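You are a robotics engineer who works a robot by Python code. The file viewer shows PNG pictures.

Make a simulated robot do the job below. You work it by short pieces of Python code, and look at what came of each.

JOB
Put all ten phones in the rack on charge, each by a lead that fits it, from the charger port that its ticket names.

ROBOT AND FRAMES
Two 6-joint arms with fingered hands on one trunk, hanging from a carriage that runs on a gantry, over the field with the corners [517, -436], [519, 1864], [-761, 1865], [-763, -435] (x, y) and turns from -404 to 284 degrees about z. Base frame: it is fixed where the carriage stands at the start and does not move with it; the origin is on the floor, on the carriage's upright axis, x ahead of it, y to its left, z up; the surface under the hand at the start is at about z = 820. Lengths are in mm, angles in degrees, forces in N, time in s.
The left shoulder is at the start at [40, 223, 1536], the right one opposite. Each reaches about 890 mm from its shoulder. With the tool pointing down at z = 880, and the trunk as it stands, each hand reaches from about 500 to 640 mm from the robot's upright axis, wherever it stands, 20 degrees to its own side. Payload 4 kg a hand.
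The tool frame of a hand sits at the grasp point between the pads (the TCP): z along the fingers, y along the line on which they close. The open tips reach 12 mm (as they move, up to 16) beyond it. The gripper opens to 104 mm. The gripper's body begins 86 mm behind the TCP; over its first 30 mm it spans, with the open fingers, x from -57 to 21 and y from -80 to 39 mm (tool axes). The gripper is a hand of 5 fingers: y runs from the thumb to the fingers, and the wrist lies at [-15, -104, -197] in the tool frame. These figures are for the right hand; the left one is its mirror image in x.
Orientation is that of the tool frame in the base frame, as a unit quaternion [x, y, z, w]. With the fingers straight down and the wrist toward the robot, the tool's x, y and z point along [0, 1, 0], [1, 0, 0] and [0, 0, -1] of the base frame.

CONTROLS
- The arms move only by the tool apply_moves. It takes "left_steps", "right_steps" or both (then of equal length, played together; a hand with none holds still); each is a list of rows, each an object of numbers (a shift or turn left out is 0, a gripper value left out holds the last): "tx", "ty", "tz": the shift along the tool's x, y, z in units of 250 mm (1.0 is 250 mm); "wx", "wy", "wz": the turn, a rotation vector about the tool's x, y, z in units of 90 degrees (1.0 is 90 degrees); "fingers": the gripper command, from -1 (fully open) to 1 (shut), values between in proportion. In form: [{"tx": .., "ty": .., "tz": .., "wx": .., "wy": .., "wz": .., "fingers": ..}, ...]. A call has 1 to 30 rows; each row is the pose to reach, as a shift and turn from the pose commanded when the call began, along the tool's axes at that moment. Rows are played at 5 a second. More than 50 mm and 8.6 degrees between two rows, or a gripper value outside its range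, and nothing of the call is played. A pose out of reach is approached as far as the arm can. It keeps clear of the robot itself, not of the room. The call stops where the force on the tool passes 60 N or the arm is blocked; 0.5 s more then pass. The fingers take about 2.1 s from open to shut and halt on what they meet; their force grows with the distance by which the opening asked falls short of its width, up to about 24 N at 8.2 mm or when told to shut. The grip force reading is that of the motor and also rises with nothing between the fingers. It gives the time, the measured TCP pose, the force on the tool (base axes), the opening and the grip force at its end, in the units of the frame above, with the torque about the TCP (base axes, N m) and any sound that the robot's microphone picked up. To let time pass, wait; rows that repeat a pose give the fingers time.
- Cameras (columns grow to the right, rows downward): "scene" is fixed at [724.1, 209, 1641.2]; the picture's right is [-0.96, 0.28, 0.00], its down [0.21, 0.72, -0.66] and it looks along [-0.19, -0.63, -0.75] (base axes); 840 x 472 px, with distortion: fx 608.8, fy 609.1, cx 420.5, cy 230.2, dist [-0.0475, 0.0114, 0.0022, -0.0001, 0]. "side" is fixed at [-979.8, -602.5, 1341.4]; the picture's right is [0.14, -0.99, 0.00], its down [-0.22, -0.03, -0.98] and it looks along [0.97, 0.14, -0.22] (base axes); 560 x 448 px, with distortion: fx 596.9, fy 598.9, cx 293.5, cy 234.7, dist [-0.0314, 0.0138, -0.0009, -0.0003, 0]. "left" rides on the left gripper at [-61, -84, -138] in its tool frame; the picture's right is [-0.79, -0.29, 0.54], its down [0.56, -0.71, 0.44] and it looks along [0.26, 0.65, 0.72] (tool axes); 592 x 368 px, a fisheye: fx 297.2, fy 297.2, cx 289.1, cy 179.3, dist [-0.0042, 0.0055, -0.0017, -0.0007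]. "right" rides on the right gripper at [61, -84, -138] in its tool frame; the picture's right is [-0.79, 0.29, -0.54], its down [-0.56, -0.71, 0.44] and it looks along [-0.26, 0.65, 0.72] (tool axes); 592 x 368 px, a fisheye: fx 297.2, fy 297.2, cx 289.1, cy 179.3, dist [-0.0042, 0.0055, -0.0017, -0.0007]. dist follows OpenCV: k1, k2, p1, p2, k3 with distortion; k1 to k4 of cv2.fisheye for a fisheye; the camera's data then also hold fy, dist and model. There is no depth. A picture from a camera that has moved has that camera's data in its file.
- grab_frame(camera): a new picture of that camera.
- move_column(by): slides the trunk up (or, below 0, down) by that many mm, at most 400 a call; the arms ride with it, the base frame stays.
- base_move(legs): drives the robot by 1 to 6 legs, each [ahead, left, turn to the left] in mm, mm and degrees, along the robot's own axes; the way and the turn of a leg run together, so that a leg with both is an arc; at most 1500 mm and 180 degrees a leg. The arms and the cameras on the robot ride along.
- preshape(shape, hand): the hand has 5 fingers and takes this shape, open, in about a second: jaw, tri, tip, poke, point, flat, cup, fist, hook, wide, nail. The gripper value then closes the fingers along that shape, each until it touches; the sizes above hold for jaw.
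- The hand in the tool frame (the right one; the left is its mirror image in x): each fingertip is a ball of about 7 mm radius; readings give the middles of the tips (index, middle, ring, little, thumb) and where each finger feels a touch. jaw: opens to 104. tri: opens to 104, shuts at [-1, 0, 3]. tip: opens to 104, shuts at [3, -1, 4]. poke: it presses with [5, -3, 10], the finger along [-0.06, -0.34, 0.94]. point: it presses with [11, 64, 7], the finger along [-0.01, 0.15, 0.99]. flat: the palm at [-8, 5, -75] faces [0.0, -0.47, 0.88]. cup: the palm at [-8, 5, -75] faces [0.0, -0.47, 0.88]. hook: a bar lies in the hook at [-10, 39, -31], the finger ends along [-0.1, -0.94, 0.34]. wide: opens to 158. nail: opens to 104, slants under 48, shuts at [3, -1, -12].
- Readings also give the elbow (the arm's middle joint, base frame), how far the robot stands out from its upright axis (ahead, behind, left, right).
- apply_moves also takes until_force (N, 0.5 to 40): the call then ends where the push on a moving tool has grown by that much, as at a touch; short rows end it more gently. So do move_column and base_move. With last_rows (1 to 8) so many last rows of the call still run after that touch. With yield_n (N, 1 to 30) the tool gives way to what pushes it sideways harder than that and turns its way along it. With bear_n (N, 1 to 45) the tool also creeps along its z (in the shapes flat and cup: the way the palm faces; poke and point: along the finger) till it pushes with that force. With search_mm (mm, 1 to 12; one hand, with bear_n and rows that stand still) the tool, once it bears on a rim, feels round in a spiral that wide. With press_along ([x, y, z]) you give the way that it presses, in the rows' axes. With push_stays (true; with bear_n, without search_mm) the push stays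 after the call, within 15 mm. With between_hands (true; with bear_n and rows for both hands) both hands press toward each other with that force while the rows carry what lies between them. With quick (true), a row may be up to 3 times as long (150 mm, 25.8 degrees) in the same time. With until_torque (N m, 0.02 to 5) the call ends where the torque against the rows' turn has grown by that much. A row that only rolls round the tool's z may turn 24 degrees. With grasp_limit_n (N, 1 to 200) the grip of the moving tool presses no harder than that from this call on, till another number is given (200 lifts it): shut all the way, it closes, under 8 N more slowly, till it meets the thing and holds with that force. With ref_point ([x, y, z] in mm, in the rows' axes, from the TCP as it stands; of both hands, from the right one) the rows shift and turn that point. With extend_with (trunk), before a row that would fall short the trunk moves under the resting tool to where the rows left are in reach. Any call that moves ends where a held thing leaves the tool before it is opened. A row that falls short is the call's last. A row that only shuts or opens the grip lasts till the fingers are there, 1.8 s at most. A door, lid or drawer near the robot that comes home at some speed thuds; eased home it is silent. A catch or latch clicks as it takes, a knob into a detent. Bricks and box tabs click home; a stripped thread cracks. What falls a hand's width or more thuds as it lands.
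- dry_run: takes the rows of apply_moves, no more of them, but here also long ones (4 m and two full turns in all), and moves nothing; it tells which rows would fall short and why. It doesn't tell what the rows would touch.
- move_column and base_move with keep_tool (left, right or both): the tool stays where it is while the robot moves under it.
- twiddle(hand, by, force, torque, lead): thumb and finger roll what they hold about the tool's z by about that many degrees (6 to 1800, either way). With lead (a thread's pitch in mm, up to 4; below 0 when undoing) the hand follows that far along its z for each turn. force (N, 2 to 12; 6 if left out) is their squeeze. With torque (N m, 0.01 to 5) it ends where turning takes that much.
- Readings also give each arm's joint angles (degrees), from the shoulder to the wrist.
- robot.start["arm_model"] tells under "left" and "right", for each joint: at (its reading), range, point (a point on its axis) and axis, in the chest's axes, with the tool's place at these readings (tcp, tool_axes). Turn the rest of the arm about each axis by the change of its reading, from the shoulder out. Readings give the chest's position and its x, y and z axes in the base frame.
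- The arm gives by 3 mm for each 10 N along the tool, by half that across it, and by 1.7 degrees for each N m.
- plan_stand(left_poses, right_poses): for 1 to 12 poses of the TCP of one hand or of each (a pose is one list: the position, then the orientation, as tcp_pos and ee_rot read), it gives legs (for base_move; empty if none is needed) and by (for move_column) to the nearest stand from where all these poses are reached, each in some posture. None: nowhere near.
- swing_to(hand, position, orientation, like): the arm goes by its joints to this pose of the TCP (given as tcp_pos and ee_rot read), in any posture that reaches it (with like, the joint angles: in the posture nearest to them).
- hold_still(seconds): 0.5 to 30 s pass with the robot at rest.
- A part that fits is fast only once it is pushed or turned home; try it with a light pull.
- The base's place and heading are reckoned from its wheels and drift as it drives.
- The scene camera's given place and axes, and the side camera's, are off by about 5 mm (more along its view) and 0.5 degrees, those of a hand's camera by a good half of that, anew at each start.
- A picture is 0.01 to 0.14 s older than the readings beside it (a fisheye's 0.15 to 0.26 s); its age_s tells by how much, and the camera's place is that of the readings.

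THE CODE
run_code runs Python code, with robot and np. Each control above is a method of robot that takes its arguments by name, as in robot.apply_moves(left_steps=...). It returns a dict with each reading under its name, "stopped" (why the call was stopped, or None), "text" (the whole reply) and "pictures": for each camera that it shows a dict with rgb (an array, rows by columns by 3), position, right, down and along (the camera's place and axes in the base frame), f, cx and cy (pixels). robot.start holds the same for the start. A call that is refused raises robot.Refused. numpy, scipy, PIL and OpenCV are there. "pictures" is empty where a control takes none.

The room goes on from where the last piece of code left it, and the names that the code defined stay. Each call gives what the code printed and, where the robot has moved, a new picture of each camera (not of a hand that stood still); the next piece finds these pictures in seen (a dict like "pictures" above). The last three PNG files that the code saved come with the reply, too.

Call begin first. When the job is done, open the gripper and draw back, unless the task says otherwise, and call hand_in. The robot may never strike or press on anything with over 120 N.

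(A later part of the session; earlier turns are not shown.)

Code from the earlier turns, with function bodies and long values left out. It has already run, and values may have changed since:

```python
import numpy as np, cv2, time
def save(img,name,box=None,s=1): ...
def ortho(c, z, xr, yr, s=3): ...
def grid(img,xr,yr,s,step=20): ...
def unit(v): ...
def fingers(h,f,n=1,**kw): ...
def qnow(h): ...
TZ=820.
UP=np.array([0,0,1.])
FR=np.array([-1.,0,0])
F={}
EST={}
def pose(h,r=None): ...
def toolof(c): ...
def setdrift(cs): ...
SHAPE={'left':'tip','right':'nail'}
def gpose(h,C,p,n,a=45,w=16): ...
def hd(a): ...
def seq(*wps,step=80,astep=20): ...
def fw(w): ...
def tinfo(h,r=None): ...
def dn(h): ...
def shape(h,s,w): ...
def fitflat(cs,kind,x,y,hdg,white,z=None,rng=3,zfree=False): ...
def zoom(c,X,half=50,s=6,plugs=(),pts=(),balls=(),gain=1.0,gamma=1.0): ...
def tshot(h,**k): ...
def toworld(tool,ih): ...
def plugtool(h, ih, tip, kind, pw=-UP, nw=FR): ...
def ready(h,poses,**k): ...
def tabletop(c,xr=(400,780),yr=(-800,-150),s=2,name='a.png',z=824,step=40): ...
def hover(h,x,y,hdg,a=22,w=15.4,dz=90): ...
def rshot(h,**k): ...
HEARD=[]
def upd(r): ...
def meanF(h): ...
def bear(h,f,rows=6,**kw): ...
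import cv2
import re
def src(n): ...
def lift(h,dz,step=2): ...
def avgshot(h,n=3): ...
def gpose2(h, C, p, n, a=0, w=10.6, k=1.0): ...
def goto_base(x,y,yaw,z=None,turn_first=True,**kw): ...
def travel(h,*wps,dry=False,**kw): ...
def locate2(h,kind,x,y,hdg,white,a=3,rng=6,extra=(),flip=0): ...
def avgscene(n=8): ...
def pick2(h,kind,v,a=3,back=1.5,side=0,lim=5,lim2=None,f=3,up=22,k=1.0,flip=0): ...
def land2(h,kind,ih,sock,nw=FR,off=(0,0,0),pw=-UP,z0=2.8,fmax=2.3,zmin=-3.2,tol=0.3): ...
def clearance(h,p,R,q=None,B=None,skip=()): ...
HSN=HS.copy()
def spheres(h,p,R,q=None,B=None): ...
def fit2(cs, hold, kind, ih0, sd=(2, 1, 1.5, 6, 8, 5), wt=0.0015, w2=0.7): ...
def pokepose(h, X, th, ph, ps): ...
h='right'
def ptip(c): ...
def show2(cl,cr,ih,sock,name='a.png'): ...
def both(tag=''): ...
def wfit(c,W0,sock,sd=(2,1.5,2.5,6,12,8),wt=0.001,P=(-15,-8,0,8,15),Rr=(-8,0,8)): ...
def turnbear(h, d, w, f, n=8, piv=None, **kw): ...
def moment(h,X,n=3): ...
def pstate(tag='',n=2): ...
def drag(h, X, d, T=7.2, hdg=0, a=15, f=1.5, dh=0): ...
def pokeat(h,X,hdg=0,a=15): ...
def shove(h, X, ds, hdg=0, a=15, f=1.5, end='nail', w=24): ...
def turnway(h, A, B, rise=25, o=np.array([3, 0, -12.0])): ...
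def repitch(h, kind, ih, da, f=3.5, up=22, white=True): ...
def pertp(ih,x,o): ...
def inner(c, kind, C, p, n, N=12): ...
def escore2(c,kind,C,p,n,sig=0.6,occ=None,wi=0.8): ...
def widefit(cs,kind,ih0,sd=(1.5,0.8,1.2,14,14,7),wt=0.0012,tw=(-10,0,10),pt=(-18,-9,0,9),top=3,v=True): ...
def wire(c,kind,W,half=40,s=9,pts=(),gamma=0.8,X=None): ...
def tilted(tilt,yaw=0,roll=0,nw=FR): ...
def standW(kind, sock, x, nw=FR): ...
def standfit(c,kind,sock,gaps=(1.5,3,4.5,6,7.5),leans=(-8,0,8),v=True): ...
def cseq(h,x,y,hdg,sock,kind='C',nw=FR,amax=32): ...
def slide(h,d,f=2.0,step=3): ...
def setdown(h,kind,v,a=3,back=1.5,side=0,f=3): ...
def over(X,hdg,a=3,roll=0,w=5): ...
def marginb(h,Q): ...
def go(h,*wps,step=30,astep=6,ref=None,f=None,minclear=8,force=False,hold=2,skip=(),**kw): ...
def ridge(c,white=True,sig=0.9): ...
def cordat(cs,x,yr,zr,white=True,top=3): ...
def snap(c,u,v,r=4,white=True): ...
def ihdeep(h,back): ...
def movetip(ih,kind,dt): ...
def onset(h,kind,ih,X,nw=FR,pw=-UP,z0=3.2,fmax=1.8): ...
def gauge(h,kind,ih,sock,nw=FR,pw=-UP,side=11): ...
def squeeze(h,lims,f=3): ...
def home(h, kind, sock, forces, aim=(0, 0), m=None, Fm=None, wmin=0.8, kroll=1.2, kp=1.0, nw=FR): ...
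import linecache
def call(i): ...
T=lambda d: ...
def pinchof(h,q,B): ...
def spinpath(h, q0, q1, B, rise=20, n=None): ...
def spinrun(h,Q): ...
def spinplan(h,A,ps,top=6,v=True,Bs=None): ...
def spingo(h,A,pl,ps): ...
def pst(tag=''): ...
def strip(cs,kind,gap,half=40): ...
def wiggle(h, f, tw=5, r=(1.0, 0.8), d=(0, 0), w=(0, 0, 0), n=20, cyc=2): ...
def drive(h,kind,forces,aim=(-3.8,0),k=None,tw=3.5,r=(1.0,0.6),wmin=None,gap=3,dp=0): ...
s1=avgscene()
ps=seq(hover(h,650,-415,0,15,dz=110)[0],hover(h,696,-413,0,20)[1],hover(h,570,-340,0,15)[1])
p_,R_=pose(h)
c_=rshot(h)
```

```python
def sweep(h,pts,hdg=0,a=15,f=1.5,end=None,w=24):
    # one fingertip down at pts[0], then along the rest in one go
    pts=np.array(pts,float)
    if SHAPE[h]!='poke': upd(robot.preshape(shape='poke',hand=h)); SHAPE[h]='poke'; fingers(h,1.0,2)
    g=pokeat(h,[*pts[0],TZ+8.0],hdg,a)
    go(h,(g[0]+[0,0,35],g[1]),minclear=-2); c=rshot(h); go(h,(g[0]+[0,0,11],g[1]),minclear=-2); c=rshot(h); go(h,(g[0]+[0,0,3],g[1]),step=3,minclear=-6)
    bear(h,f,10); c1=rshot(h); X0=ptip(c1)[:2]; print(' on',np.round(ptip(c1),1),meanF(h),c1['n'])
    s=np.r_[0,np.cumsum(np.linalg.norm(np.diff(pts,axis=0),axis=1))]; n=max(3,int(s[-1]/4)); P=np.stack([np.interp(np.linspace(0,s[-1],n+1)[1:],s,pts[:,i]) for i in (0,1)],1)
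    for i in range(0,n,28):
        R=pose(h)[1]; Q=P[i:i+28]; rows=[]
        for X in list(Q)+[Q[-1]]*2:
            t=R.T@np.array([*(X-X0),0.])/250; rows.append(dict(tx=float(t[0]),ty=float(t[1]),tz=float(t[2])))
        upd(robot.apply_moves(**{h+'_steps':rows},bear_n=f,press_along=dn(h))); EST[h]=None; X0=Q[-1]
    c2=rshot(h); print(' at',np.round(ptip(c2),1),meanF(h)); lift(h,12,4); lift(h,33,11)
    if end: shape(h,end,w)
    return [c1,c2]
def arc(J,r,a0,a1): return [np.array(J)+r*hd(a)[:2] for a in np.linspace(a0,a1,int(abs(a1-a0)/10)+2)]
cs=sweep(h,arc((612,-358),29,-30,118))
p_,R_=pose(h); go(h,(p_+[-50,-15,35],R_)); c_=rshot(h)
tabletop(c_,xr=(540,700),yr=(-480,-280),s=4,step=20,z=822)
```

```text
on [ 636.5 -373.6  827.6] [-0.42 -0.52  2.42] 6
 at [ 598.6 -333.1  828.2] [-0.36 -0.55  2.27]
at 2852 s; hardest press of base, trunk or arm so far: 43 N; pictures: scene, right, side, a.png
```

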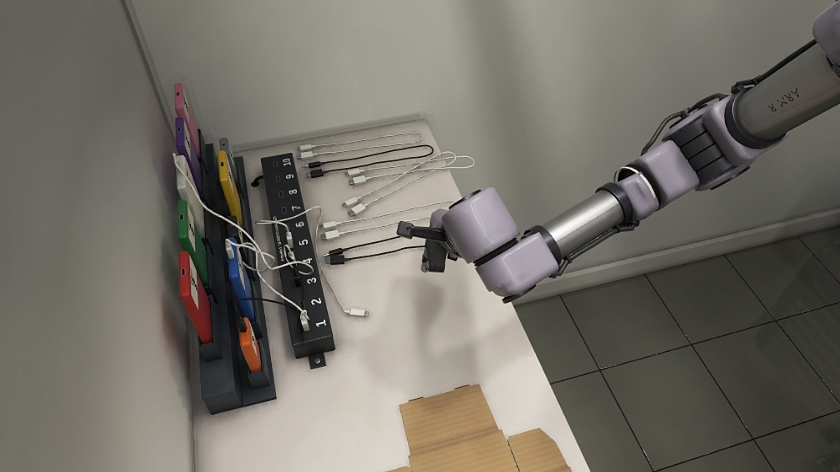

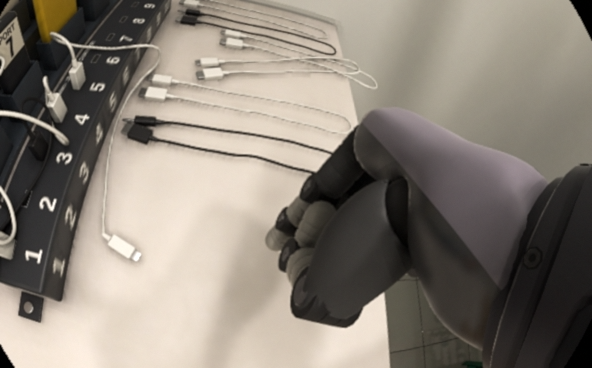

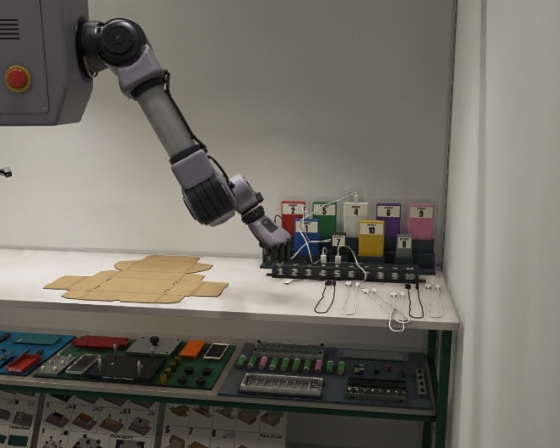

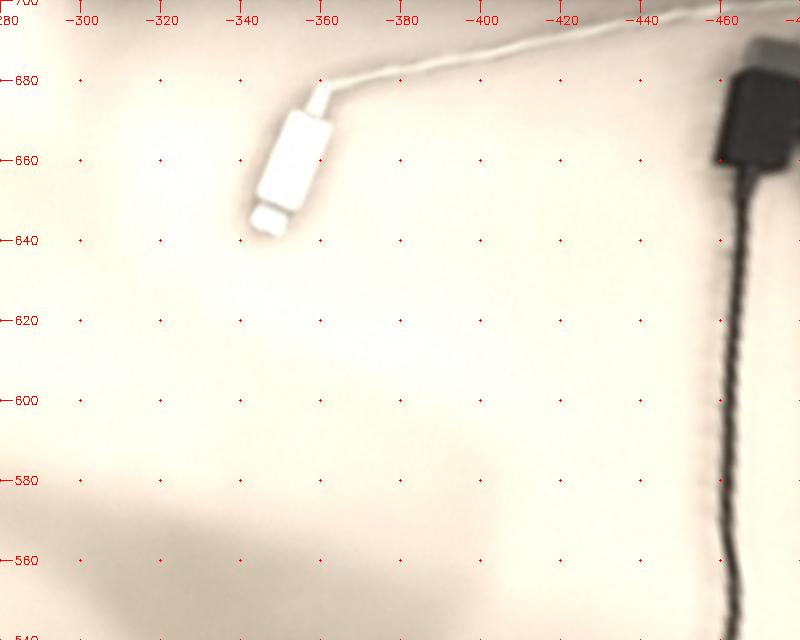

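```python
sock=F['s_green']['X']; shape(h,'nail',20)
g=gpose2(h,(664,-355,827.5),hd(157),UP,3,10.6); print(clearance(h,*g))
a_,b_=cseq(h,662,-354,157,sock); a_=[(p+[-35*(i==0),0,0],R) for i,(p,R) in enumerate(a_)]
c_=ready(h,seq(*a_,*b_))
v,c_=locate2(h,'C',660,-353.5,157,True,rng=5)
save(np.hstack([wire(c_,'C',c_['W'][1:],55,6),zoom(c_,c_['W'][1],55,6,gamma=0.8)]),'a.png')
```

```text
(-9.3, 'charger', 16)
stand 36 [ 150.  -70. 1340.   10.] margin 40 clear 130 q5 24 [   1   50   88 -102   66  130] [ 12  49  71 -65  46  47]
transit via 1 clear [88. 41.] cap [80. 41.]
flat [ 660.3  -353.1   158.43] 0.38 n 3
at 2871 s; hardest press of base, trunk or arm so far: 43 N; pictures: scene, right, left, side, a.png
```

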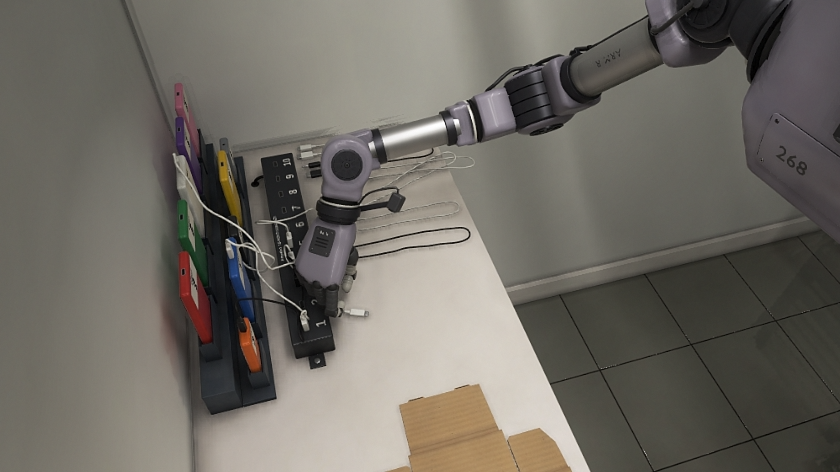

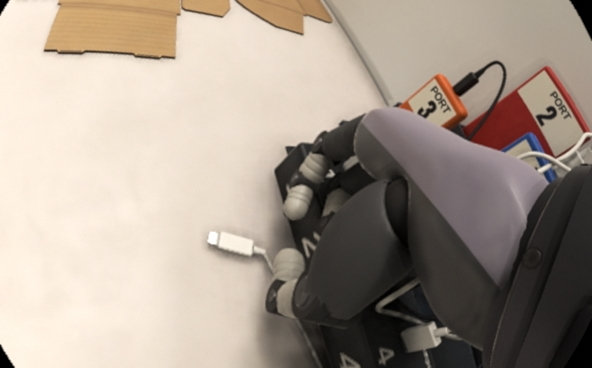

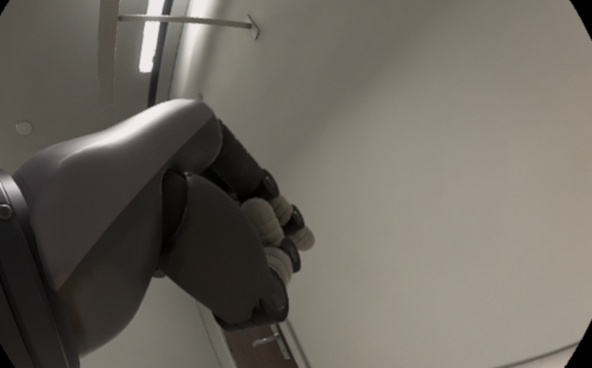

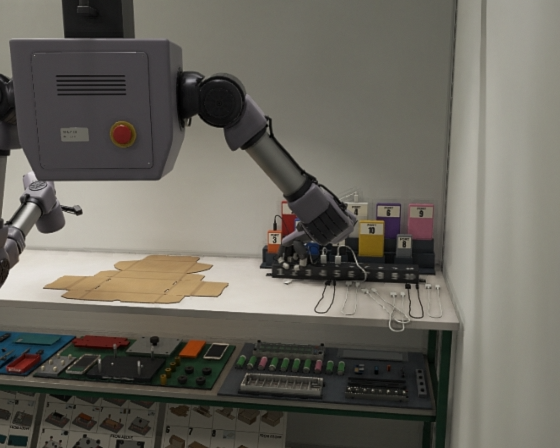

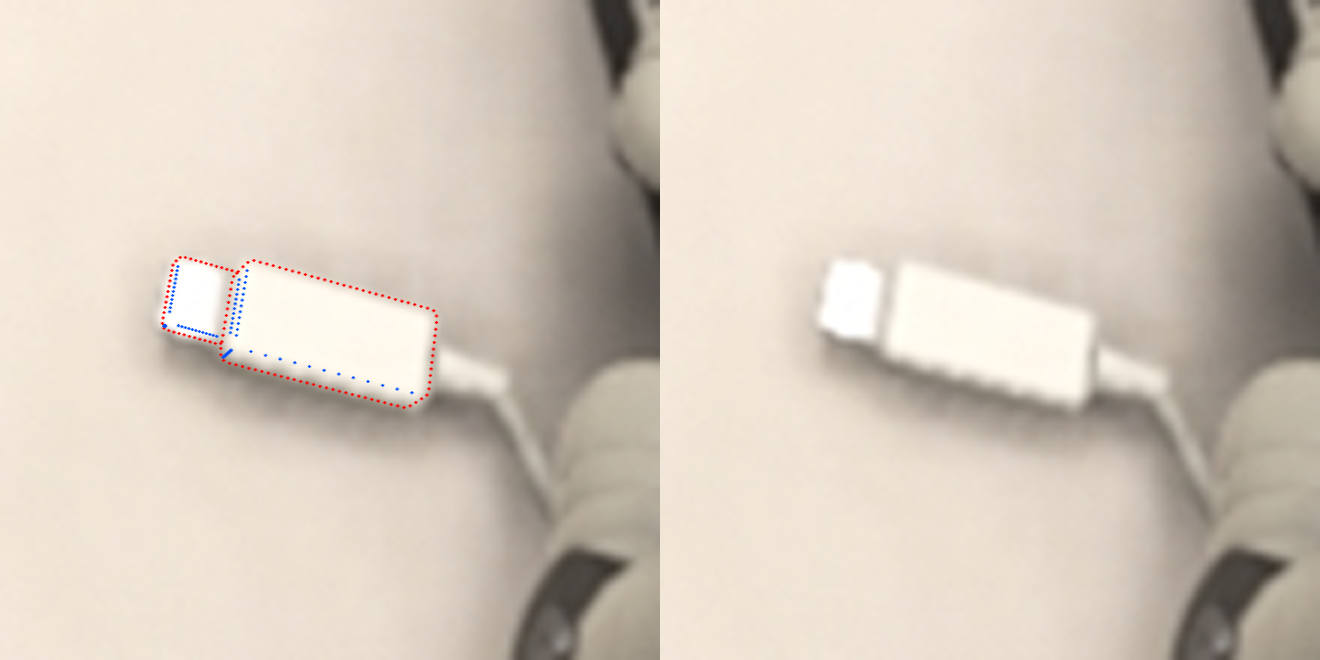

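```python
print(np.round(HSN,0).tolist())
for a_ in (3,-3,-8,-14):
    g=gpose2(h,np.array([v[0],v[1],827.5])-4.5*hd(v[2]),hd(v[2]),UP,a_,10.6); C_,r_=spheres(h,*g); print(a_,clearance(h,*g),np.round(C_[16]),r_[16])
print(src('clearance')[:10]); 
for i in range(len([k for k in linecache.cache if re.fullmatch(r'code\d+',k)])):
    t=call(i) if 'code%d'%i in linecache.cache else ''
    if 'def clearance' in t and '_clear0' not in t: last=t
print(last[last.index('def clearance'):][:1200])
```

```text
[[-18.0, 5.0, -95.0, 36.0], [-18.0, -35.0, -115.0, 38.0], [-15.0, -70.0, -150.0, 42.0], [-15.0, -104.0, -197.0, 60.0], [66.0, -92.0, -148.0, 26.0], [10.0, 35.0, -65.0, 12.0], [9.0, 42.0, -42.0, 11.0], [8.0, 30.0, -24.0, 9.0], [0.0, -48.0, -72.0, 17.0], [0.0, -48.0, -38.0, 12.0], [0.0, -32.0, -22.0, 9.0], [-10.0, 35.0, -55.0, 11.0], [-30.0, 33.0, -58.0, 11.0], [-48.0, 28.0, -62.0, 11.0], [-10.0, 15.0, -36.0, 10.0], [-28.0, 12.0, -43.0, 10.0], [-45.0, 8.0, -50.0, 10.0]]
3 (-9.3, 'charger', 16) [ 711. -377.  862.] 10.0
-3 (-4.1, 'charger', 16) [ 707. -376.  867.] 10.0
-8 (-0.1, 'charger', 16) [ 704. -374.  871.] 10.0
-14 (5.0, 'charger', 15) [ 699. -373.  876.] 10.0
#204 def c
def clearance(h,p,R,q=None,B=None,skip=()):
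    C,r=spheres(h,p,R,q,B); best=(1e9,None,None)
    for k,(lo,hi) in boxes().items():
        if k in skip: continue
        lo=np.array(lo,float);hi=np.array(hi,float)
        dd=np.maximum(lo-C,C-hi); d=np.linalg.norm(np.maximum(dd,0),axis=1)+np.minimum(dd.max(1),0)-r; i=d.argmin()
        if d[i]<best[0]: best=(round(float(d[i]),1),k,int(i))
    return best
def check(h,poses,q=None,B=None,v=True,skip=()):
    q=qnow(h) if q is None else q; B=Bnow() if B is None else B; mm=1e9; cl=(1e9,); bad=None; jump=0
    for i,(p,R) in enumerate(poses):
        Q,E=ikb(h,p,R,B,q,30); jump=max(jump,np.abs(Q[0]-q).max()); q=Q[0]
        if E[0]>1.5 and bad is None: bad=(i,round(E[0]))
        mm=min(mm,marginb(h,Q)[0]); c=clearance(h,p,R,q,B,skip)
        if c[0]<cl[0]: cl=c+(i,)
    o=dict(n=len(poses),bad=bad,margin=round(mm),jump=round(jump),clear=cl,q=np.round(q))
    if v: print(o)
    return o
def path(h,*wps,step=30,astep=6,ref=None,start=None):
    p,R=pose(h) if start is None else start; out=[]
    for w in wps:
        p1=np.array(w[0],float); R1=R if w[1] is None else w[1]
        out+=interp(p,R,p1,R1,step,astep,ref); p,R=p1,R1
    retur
at 2871 s; hardest press of base, trunk or arm so far: 43 N; pictures: none, as the robot has not moved
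```

```python
ih,cs=pick2(h,'C',v,a=-2,back=4.5,lim=5,lim2=12)
if ih is not None:
    ihd=ihdeep(h,4.5); print(ihd)
    save(np.hstack([wire(k,'C',toworld(toolof(k),i_),45,6) for k,i_ in ((cs[1],ih),(cs[2],ih),(cs[2],ihd))]),'a.png')
```

```text
r w 19.9 g 0.0 F [-2.95, -1.62, 4.35] I [6.0, 16.2, -11.6] T [0.7, -18.1, -13.0] touch [None, [-17.0, 37.1, -27.9], [-28.2, 24.0, -28.1], None, None] [] 
 tips [array([ 675.14, -339.96,  843.74]), array([ 658.98, -370.69,  844.82])] 0
NOT DOWN
at 2877 s; hardest press of base, trunk or arm so far: 43 N; pictures: scene, right, side
```

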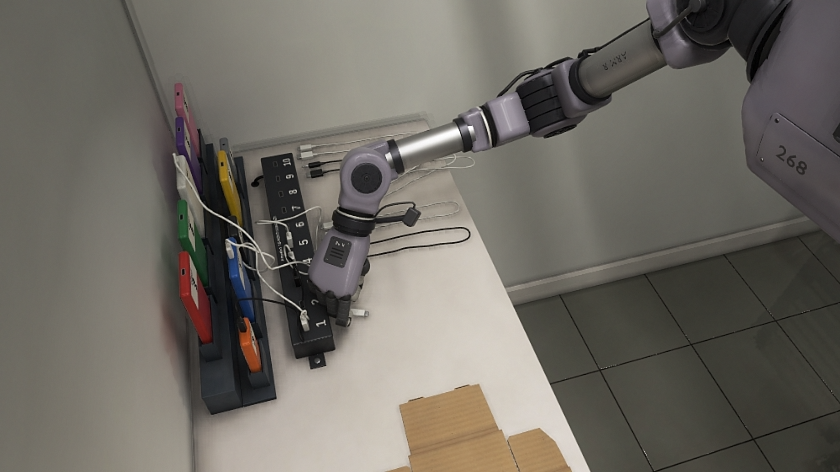

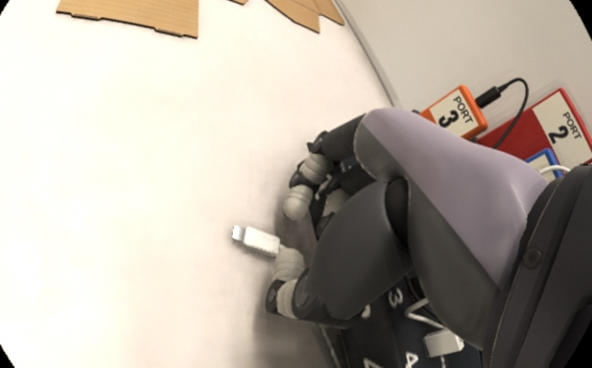

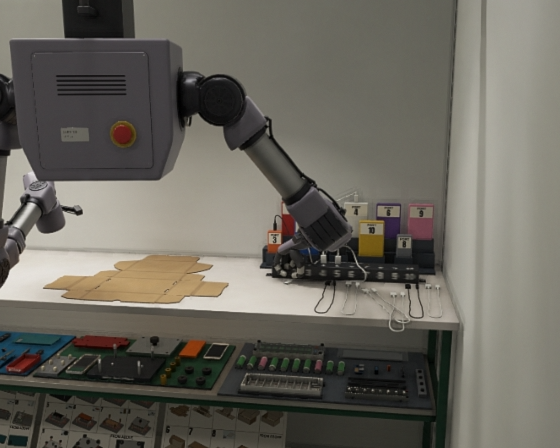

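```python
lift(h,25,5); HSN=np.vstack([HSN,[[-10,33,-37,9.5],[-28,22,-37,9.5],[-45,14,-46,9.5]]])
vv=v.copy(); X=np.array([v[0],v[1],828.0])-2*hd(v[2]); g=gpose2(h,X,hd(v[2]),UP,-22,10.6); print(clearance(h,*g))
go(h,(g[0]+[0,0,30],g[1]),minclear=-2); c_=rshot(h); v,s_=fitflat([c_],'C',*v,True,rng=3); print(v,s_,c_['n'])
X=np.array([v[0],v[1],828.0])-2*hd(v[2]); g=gpose2(h,X,hd(v[2]),UP,-22,10.6)
go(h,(g[0]+[0,0,12],g[1]),minclear=-2); r=go(h,(g[0]+[0,0,4],g[1]),step=3,minclear=-5,until_force=3); bear(h,2.5,10); c1=tshot(h); print(c1['tips'])
if np.mean(c1['tips'],0)[2]<831.5:
    upd(robot.apply_moves(**{h+'_steps':[{'fingers':1.0}]*5},bear_n=2.5,press_along=dn(h),grasp_limit_n=6)); EST[h]=None; c2=tshot(h)
    save(np.hstack([zoom(k,np.mean(k['tips'],0),50,6,gamma=0.8) for k in (c1,c2)]),'a.png')
```

```text
(4.9, 'charger', 18)
[ 662.28 -353.21  157.19] 0.28060213946090445 2
r w 19.7 g 0.0 F [-0.9, 0.2, 3.01] I [6.0, 16.2, -11.6] T [1.0, -17.3, -13.4] touch [None, None, [-33.8, 30.2, -31.3], None, [4.8, -13.9, -4.8]] [] 
[array([ 674.59, -337.85,  829.67]), array([ 657.68, -367.25,  829.95])]
r w 9.1 g 6.8 F [-0.04, 0.56, 2.68] I [6.6, 8.8, -13.2] T [0.3, -12.8, -14.2] touch [[7.2, 4.2, -10.0], None, None, None, [1.8, -8.5, -13.5]] []
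at 2888 s; hardest press of base, trunk or arm so far: 43 N; pictures: scene, right, side, a.png
```

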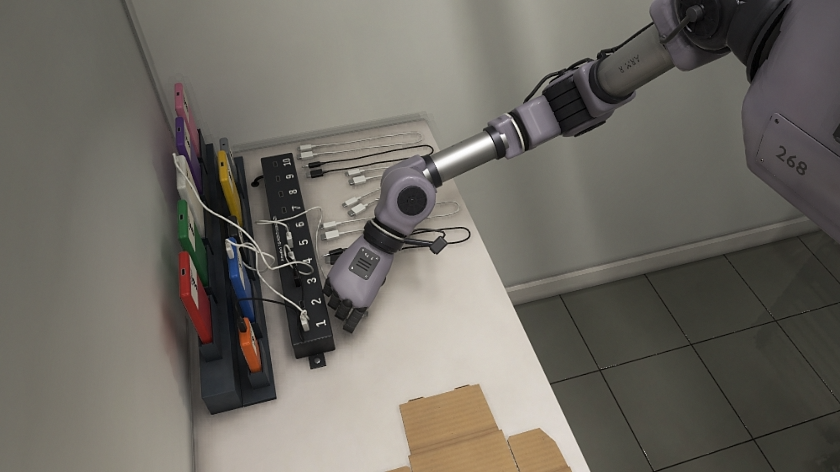

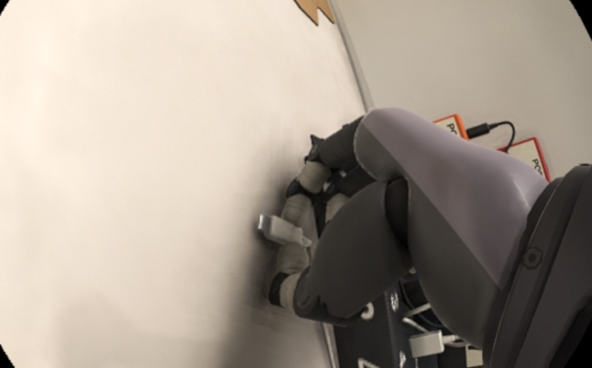

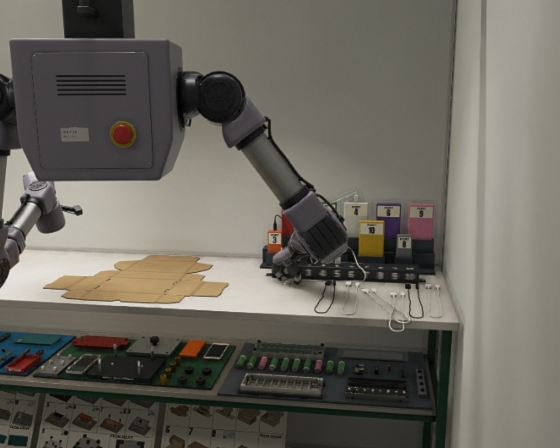

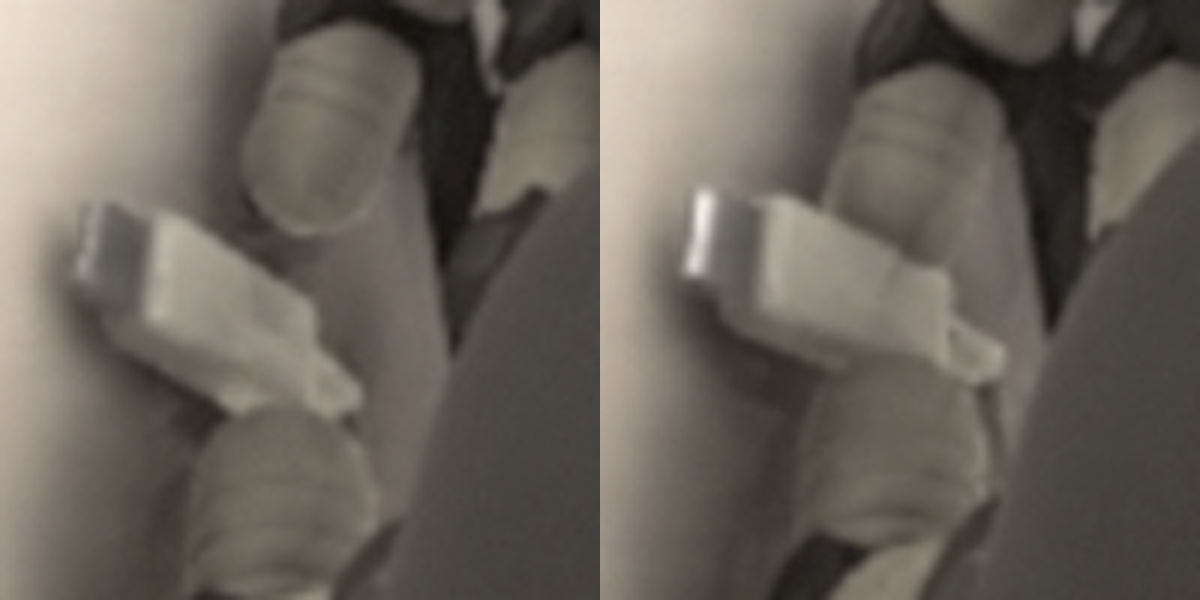

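```python
p_,R_=pose(h); go(h,(p_+[-4,0,5],R_),(p_+[-55,12,5],R_),step=5,minclear=-14); tinfo(h); bear(h,2,10); c1=tshot(h); print(c1['tips'])
if np.mean(c1['tips'],0)[2]<832:
    upd(robot.apply_moves(**{h+'_steps':[{'fingers':fw(20)}]*4})); EST[h]=None; lift(h,20,4)
    X=np.mean(c1['tips'],0); v,c_=locate2(h,'C',X[0]-3,X[1]+1,160,True,rng=7)
    save(np.hstack([wire(c_,'C',c_['W'][1:],55,6),zoom(c_,c_['W'][1],55,6,gamma=0.8)]),'a.png')
```

```text
r w 7.9 g 3.2 F [-0.06, 0.32, -0.16] I [7.9, 8.6, -11.5] T [0.2, -14.3, -12.9] touch [[4.8, 4.6, -12.8], None, None, None, [2.8, -7.7, -12.5]] [] 
r w 8.6 g 2.8 F [0.03, -0.08, 0.29] I [7.9, 8.6, -11.5] T [1.6, -13.7, -13.0] touch [[5.6, 4.2, -11.7], None, None, None, [1.5, -8.1, -13.5]] [] 
[array([ 614.02, -332.01,  825.66]), array([ 604.79, -353.26,  827.19])]
flat [ 610.19 -343.05  152.97] 0.349 n 0
at 2901 s; hardest press of base, trunk or arm so far: 43 N; pictures: scene, right, side, a.png
```

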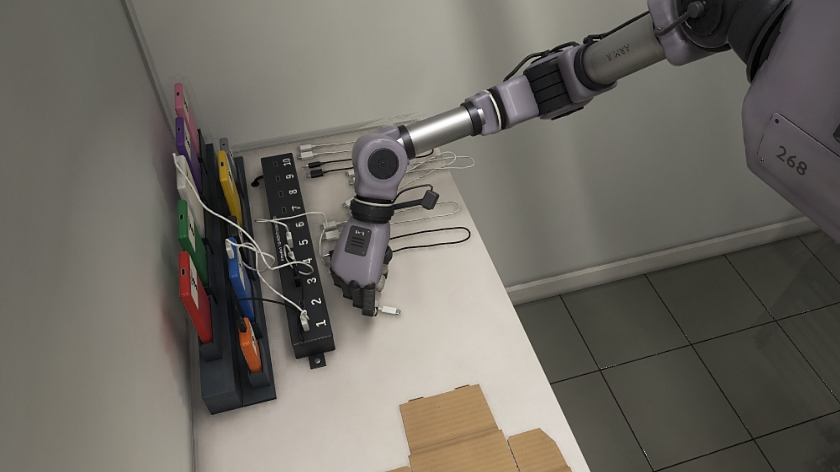

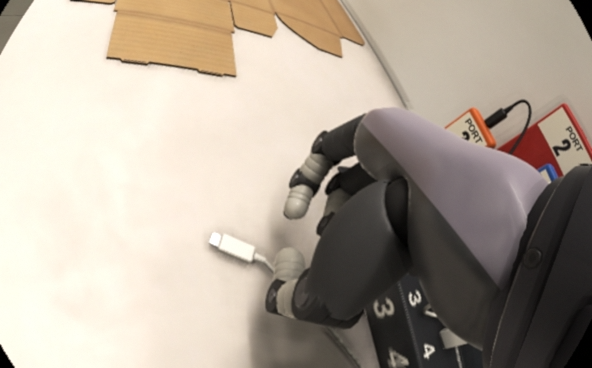

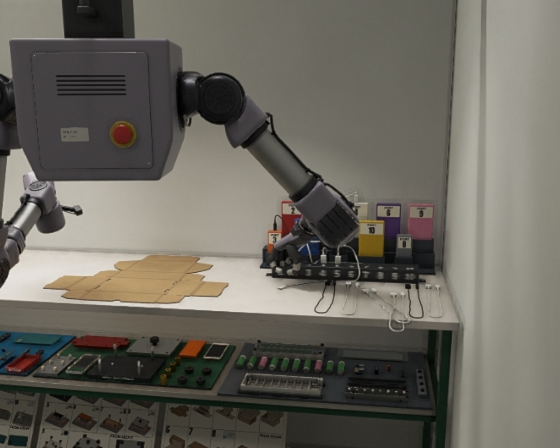

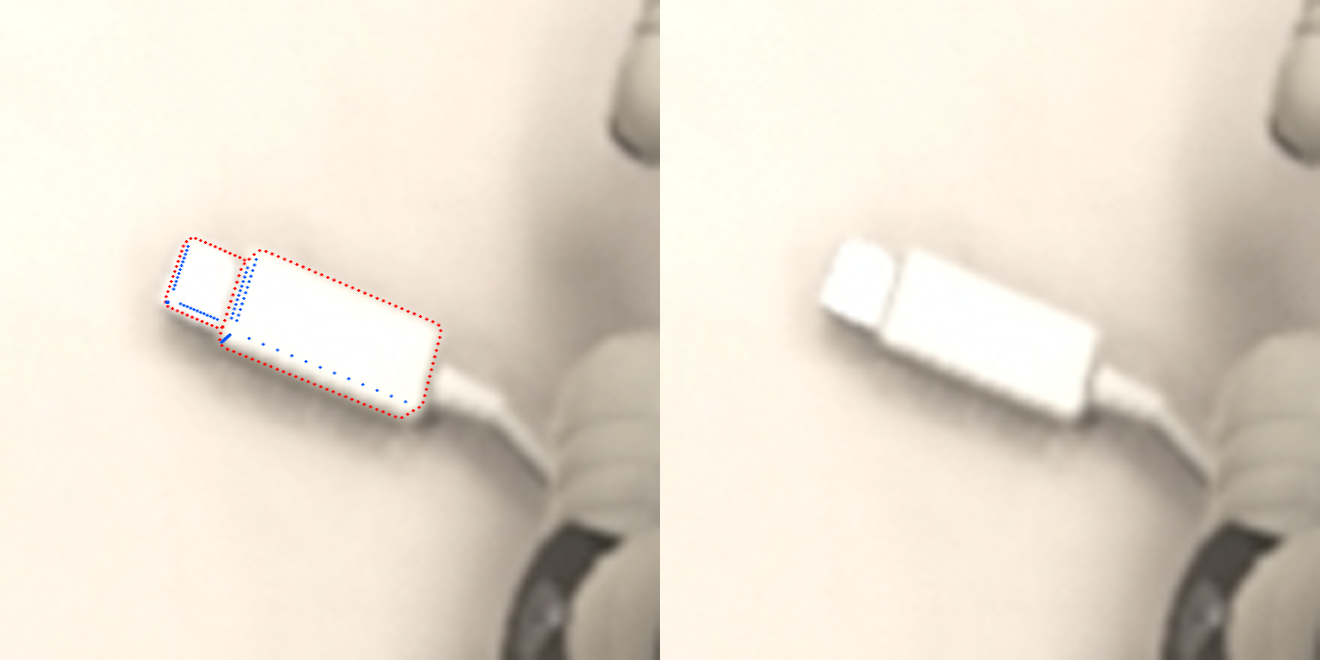

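```python
ih,cs=pick2(h,'C',v,a=3,back=4.5,lim=5,lim2=12)
if ih is not None:
    ihd=ihdeep(h,4.5); print(ihd)
    save(np.hstack([wire(k,'C',toworld(toolof(k),i_),45,6) for k,i_ in ((cs[1],ih),(cs[2],ih),(cs[2],ihd))]),'a.png')
    T=lambda d,kind='C':plugtool(h,ih,sock+np.array(d,float),kind)
    p_,R_=pose(h); up_=(p_+[20,-20,130],R_); fin=gpose(h,sock+[0,0,16],-UP,FR,25,10.6)
    st_=travel(h,up_,T([-190,20,70]),T([-70,0,70]),T([0,0,12]),T([0,0,-3]),fin,dry=True)
```

```text
r w 20.3 g 0.0 F [-0.81, -0.31, 3.84] I [6.5, 16.5, -11.8] T [1.3, -18.0, -14.1] touch [[6.3, 14.8, -5.0], None, None, None, [4.1, -14.2, -5.2]] [] 
 tips [array([ 624.57, -329.72,  826.57]), array([ 605.43, -358.89,  828.91])] 8
r w 7.0 g 11.9 F [0.12, 0.61, 2.95] I [6.5, 8.0, -12.0] T [-0.2, -12.3, -14.1] touch [[4.5, 5.1, -9.4], None, None, None, [1.0, -7.4, -13.5]] [] 
r w 6.5 g 12.5 F [-0.29, -0.02, 0.1] I [6.5, 8.0, -12.0] T [0.4, -10.6, -13.7] touch [[5.0, 3.8, -11.2], None, None, None, [1.6, -6.9, -13.4]] [] 
 in hand [ 0.13 -0.7  -0.57  5.88  1.48 -0.17] 0.2
  (array([ 4.22, -1.62, -8.11]), array([ 0.97, -0.22,  0.07]), array([ 0.1 ,  0.09, -0.99]))
(array([  7.32,  -4.07, -12.6 ]), array([ 0.94, -0.35,  0.  ]), array([ 0.,  0., -1.]))
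  stand [ 150. -120. 1340.    0.] poses 18 score 31 [ 37  22  46 -83  53  29]
at 2913 s; hardest press of base, trunk or arm so far: 43 N; pictures: scene, right, side, a.png
```

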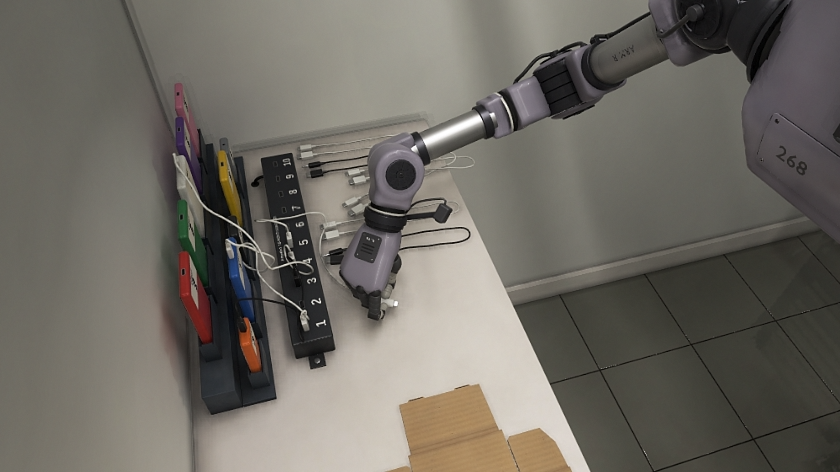

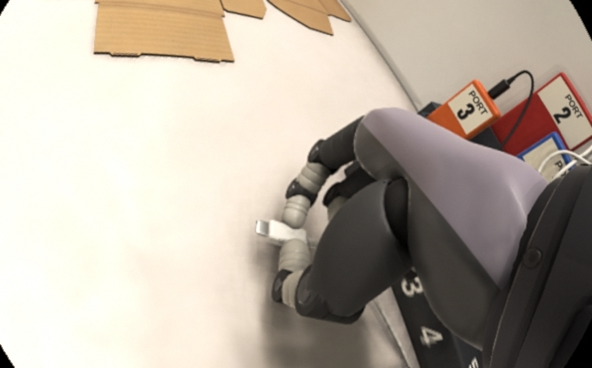

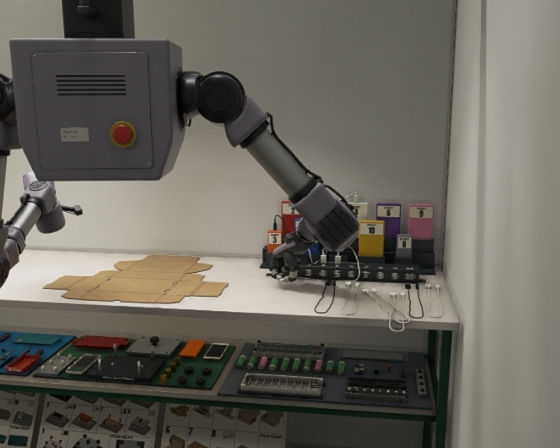

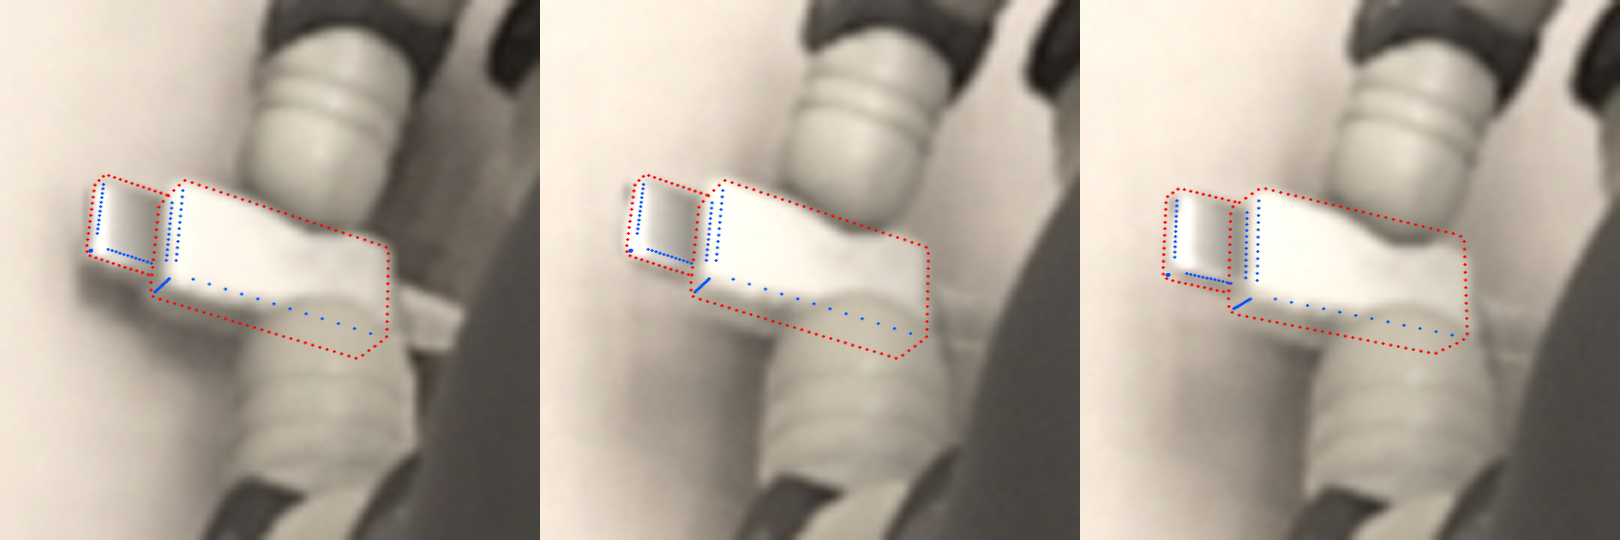

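```python
ih=(np.array([5.4,-2.6,-9.6]),unit([0.965,-0.26,0.06]),None); n_=np.array([0.08,0.04,-1.0]); ih=(ih[0],ih[1],unit(n_-ih[1]*(ih[1]@n_)))
B,tf,_=st_[0]; goto_base(B[0],B[1],B[3],B[2],tf,keep_tool=h); EST[h]=None
go(h,up_,T([-190,20,70]),step=20,astep=5); c1=rshot(h,wide=True); tinfo(h)
if c1['n']>=5: setdrift([c1])
go(h,T([-70,0,70]),T([-12,0,40]),step=15,astep=5); c2=avgshot(h); s1=avgscene(); tinfo(h); print(c2['n'])
ih=widefit([c2],'C',ih,sd=(1.5,1,1.0,7,7,6),pt=(-8,0,8),tw=(-8,0,8)); print(ih)
save(np.hstack([wire(c2,'C',toworld(toolof(c2),ih),40,8),cv2.resize(s1['rgb'][140:340,150:350],(640,640),interpolation=cv2.INTER_CUBIC)]),'a.png')
```

```text
r w 6.4 g 11.9 F [0.01, -0.16, -0.25] I [6.5, 8.0, -12.0] T [1.1, -13.1, -13.0] touch [[4.4, 4.4, -10.2], None, None, None, [2.0, -7.8, -11.7]] [] 
drift yaw -0.24 at work [-1.2   1.08 -0.  ]
r w 6.9 g 12.1 F [-0.29, -0.15, -0.08] I [6.5, 8.0, -12.0] T [-1.5, -11.5, -14.5] touch [[4.6, 4.6, -10.5], None, None, None, [0.8, -6.9, -13.5]] [] 
11
 wide [(0.232, [0.5, 0.9, -0.4, 1.0, -1.4, 2.0]), (0.232, [0.5, 0.9, -0.4, 0.8, -1.3, 2.0]), (0.228, [1.1, 1.1, 0.3, -1.2, -3.6, 3.5])]
(array([ 5.64, -3.73, -9.35]), array([ 0.96, -0.29,  0.03]), array([ 0.05,  0.06, -1.  ]))
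at 2927 s; hardest press of base, trunk or arm so far: 43 N; pictures: scene, right, left, side, a.png
```

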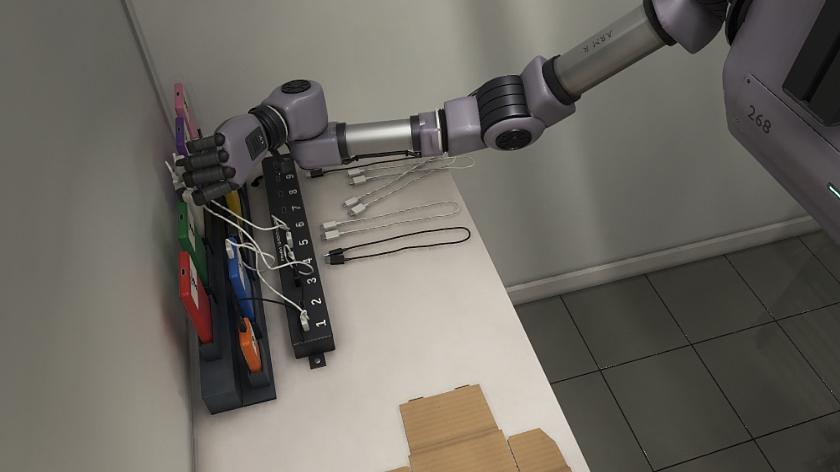

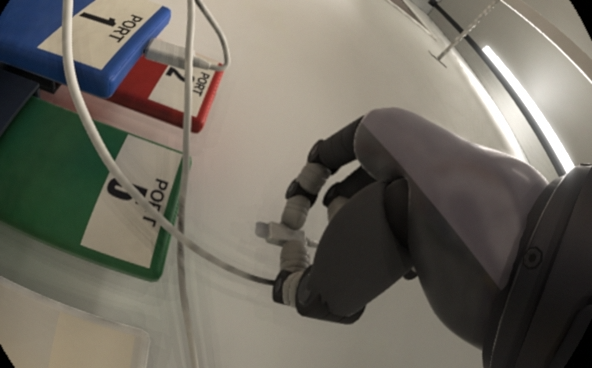

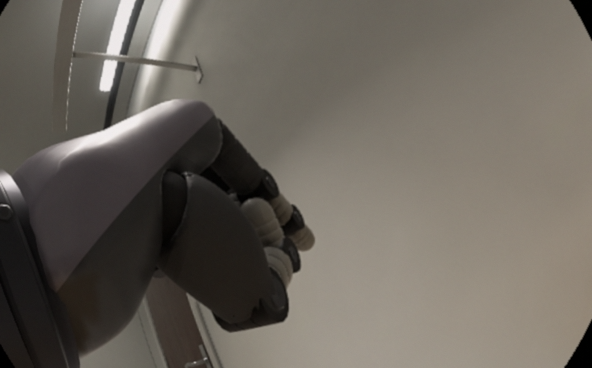

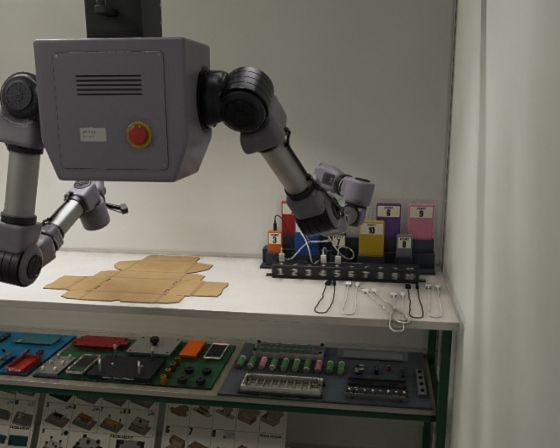

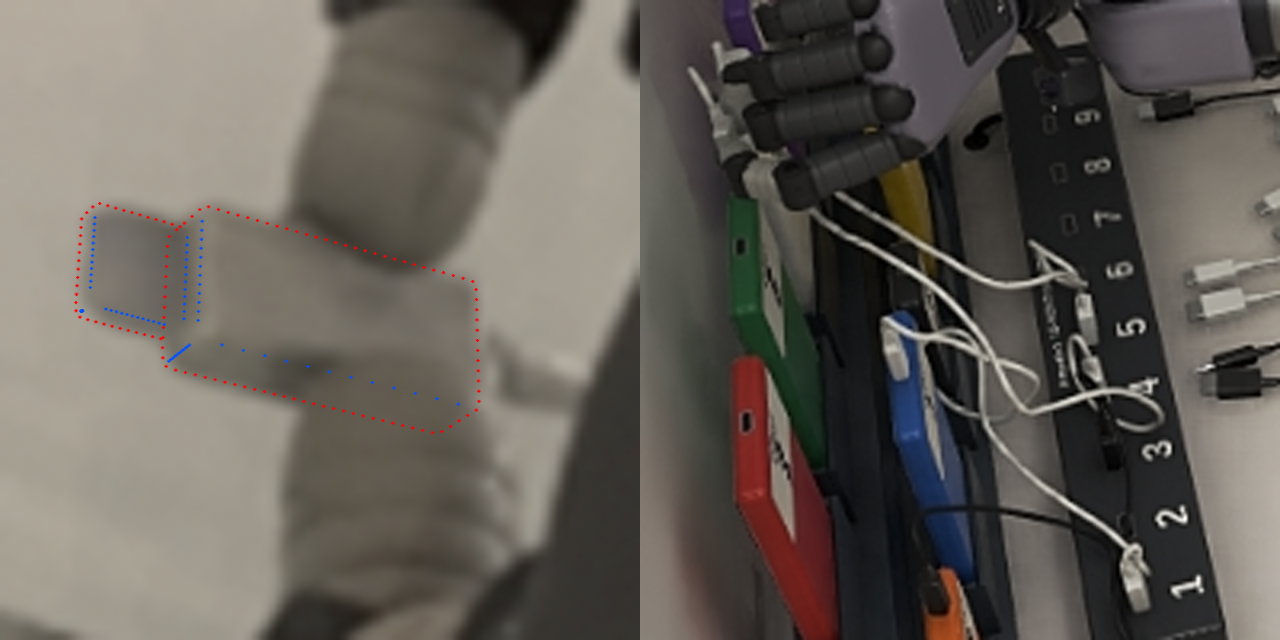

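```python
pw,nw=tilted(4); T=lambda d,kind='C':plugtool(h,ih,sock+np.array(d,float),kind,pw,nw)
go(h,T([-5,11,12]),step=8,minclear=-6)
ih=gauge(h,'C',ih,sock,nw,pw); print(ih)
c_,e,d,tot=land2(h,'C',ih,sock,nw,off=(0,0,0),pw=pw); k=pst('landed'); c2=avgshot(h); s2=avgscene()
save(np.hstack([wire(c2,'C',toworld(toolof(c2),ih),40,7,[sock],0.7),zoom(s2,sock+[0,0,10],28,10,[('C',*toworld(toolof(c2),ih))],[sock],gamma=0.7)]),'a.png')
```

```text
onset [(3.52, 0.05), (2.45, -0.04), (1.39, -0.06), (0.75, -0.03), (-0.34, -0.16), (-0.33, -0.17), (-1.26, 0.26), (-1.71, 2.19)] -> -0.79
 tip is really off by [2.21 1.2  0.79] ray [0.84 0.46 0.3 ]
(array([ 4.9 , -3.37, -9.12]), array([ 0.96, -0.24,  0.14]), array([ 0.16,  0.04, -0.99]))
 land [0 0] 6 [([0.4, -0.0, 0.1], [-0.1, 0.5, 0.5]), ([0.7, -0.0, -0.5], [0.3, 0.4, 1.4]), ([0.1, -0.0, -1.6], [0.2, 0.3, 2.3]), ([0.5, 0.1, -1.7], [0.3, 0.7, 2.2]), ([0.7, 0.2, -2.4], [0.5, 1.0, 4.0])] d -1.3
landed pinch [-1.4  1.4 18.9] F [0.5 0.3 4. ] yaw -0.1 roll -6.9 pitch 12 w 6.5 n 11
at 2965 s; hardest press of base, trunk or arm so far: 43 N; pictures: scene, right, left, side, a.png
```

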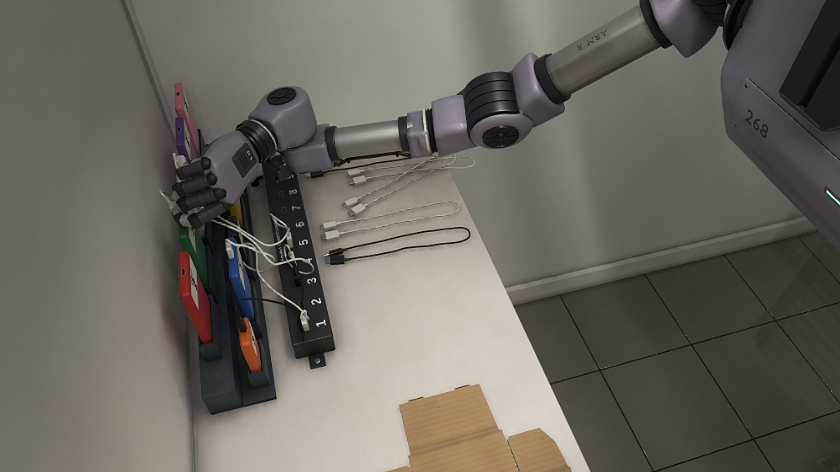

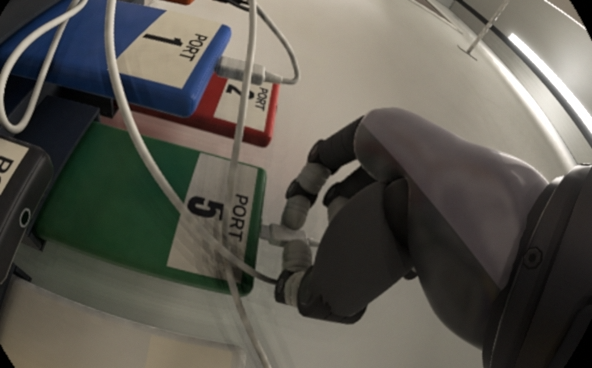

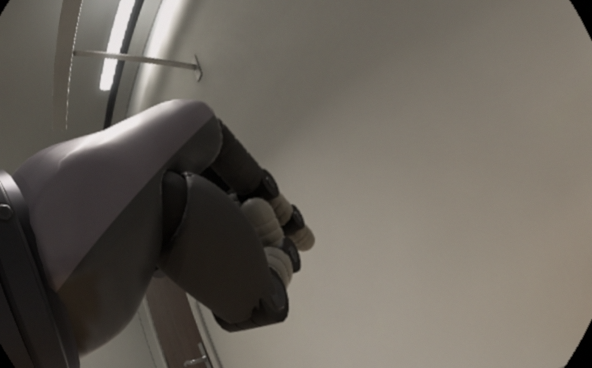

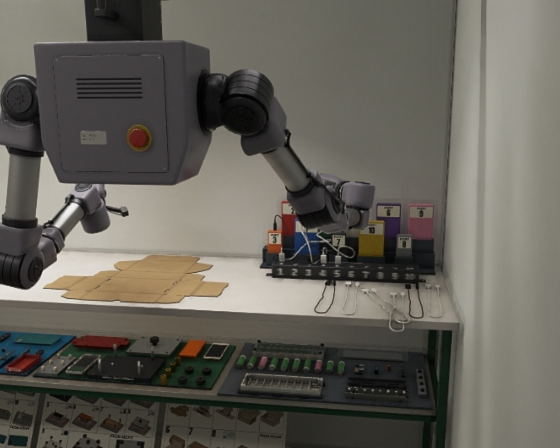

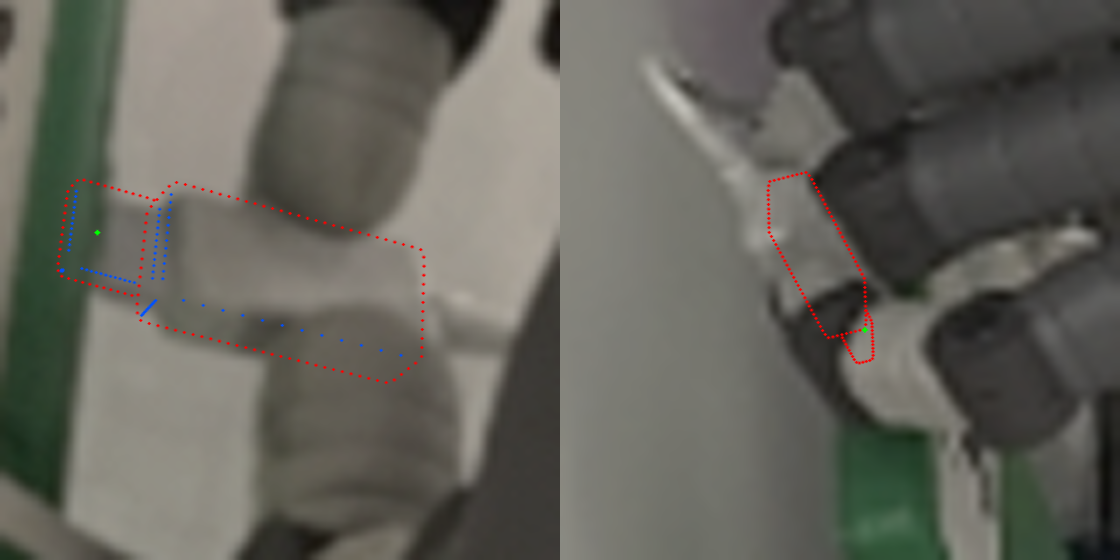

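```python
cs=[]; n0=len(HEARD)
turnbear(h,(-1.8,-1.0),(2,0,0),3.5); cs.append(pst('up'))
squeeze(h,(15,18),3); cs.append(pst('sq'))
k=cs[-1]; wiggle(h,6,d=(-3.6-k['m'][0]-0.4,-k['m'][1]),w=(2,0,k['yw']*0.7)); cs.append(pst('wig'))
strip(cs,'C',6,32); print(HEARD[n0:])
```

```text
up pinch [-3.4  0.4 19.1] F [0.3 0.9 3.4] yaw -0.2 roll -5.0 pitch 12 w 6.5 n 8
sq pinch [-2.7  1.5 18.8] F [0.3 1.6 2.7] yaw -1.3 roll -11.0 pitch 12 w 3.9 n 8
wig pinch [-4.  -0.4 18.1] F [0.2 1.3 5.1] yaw 6.5 roll -17.9 pitch 12 w 2.3 n 9
[]
at 2977 s; hardest press of base, trunk or arm so far: 43 N; pictures: scene, right, side, a.png
```

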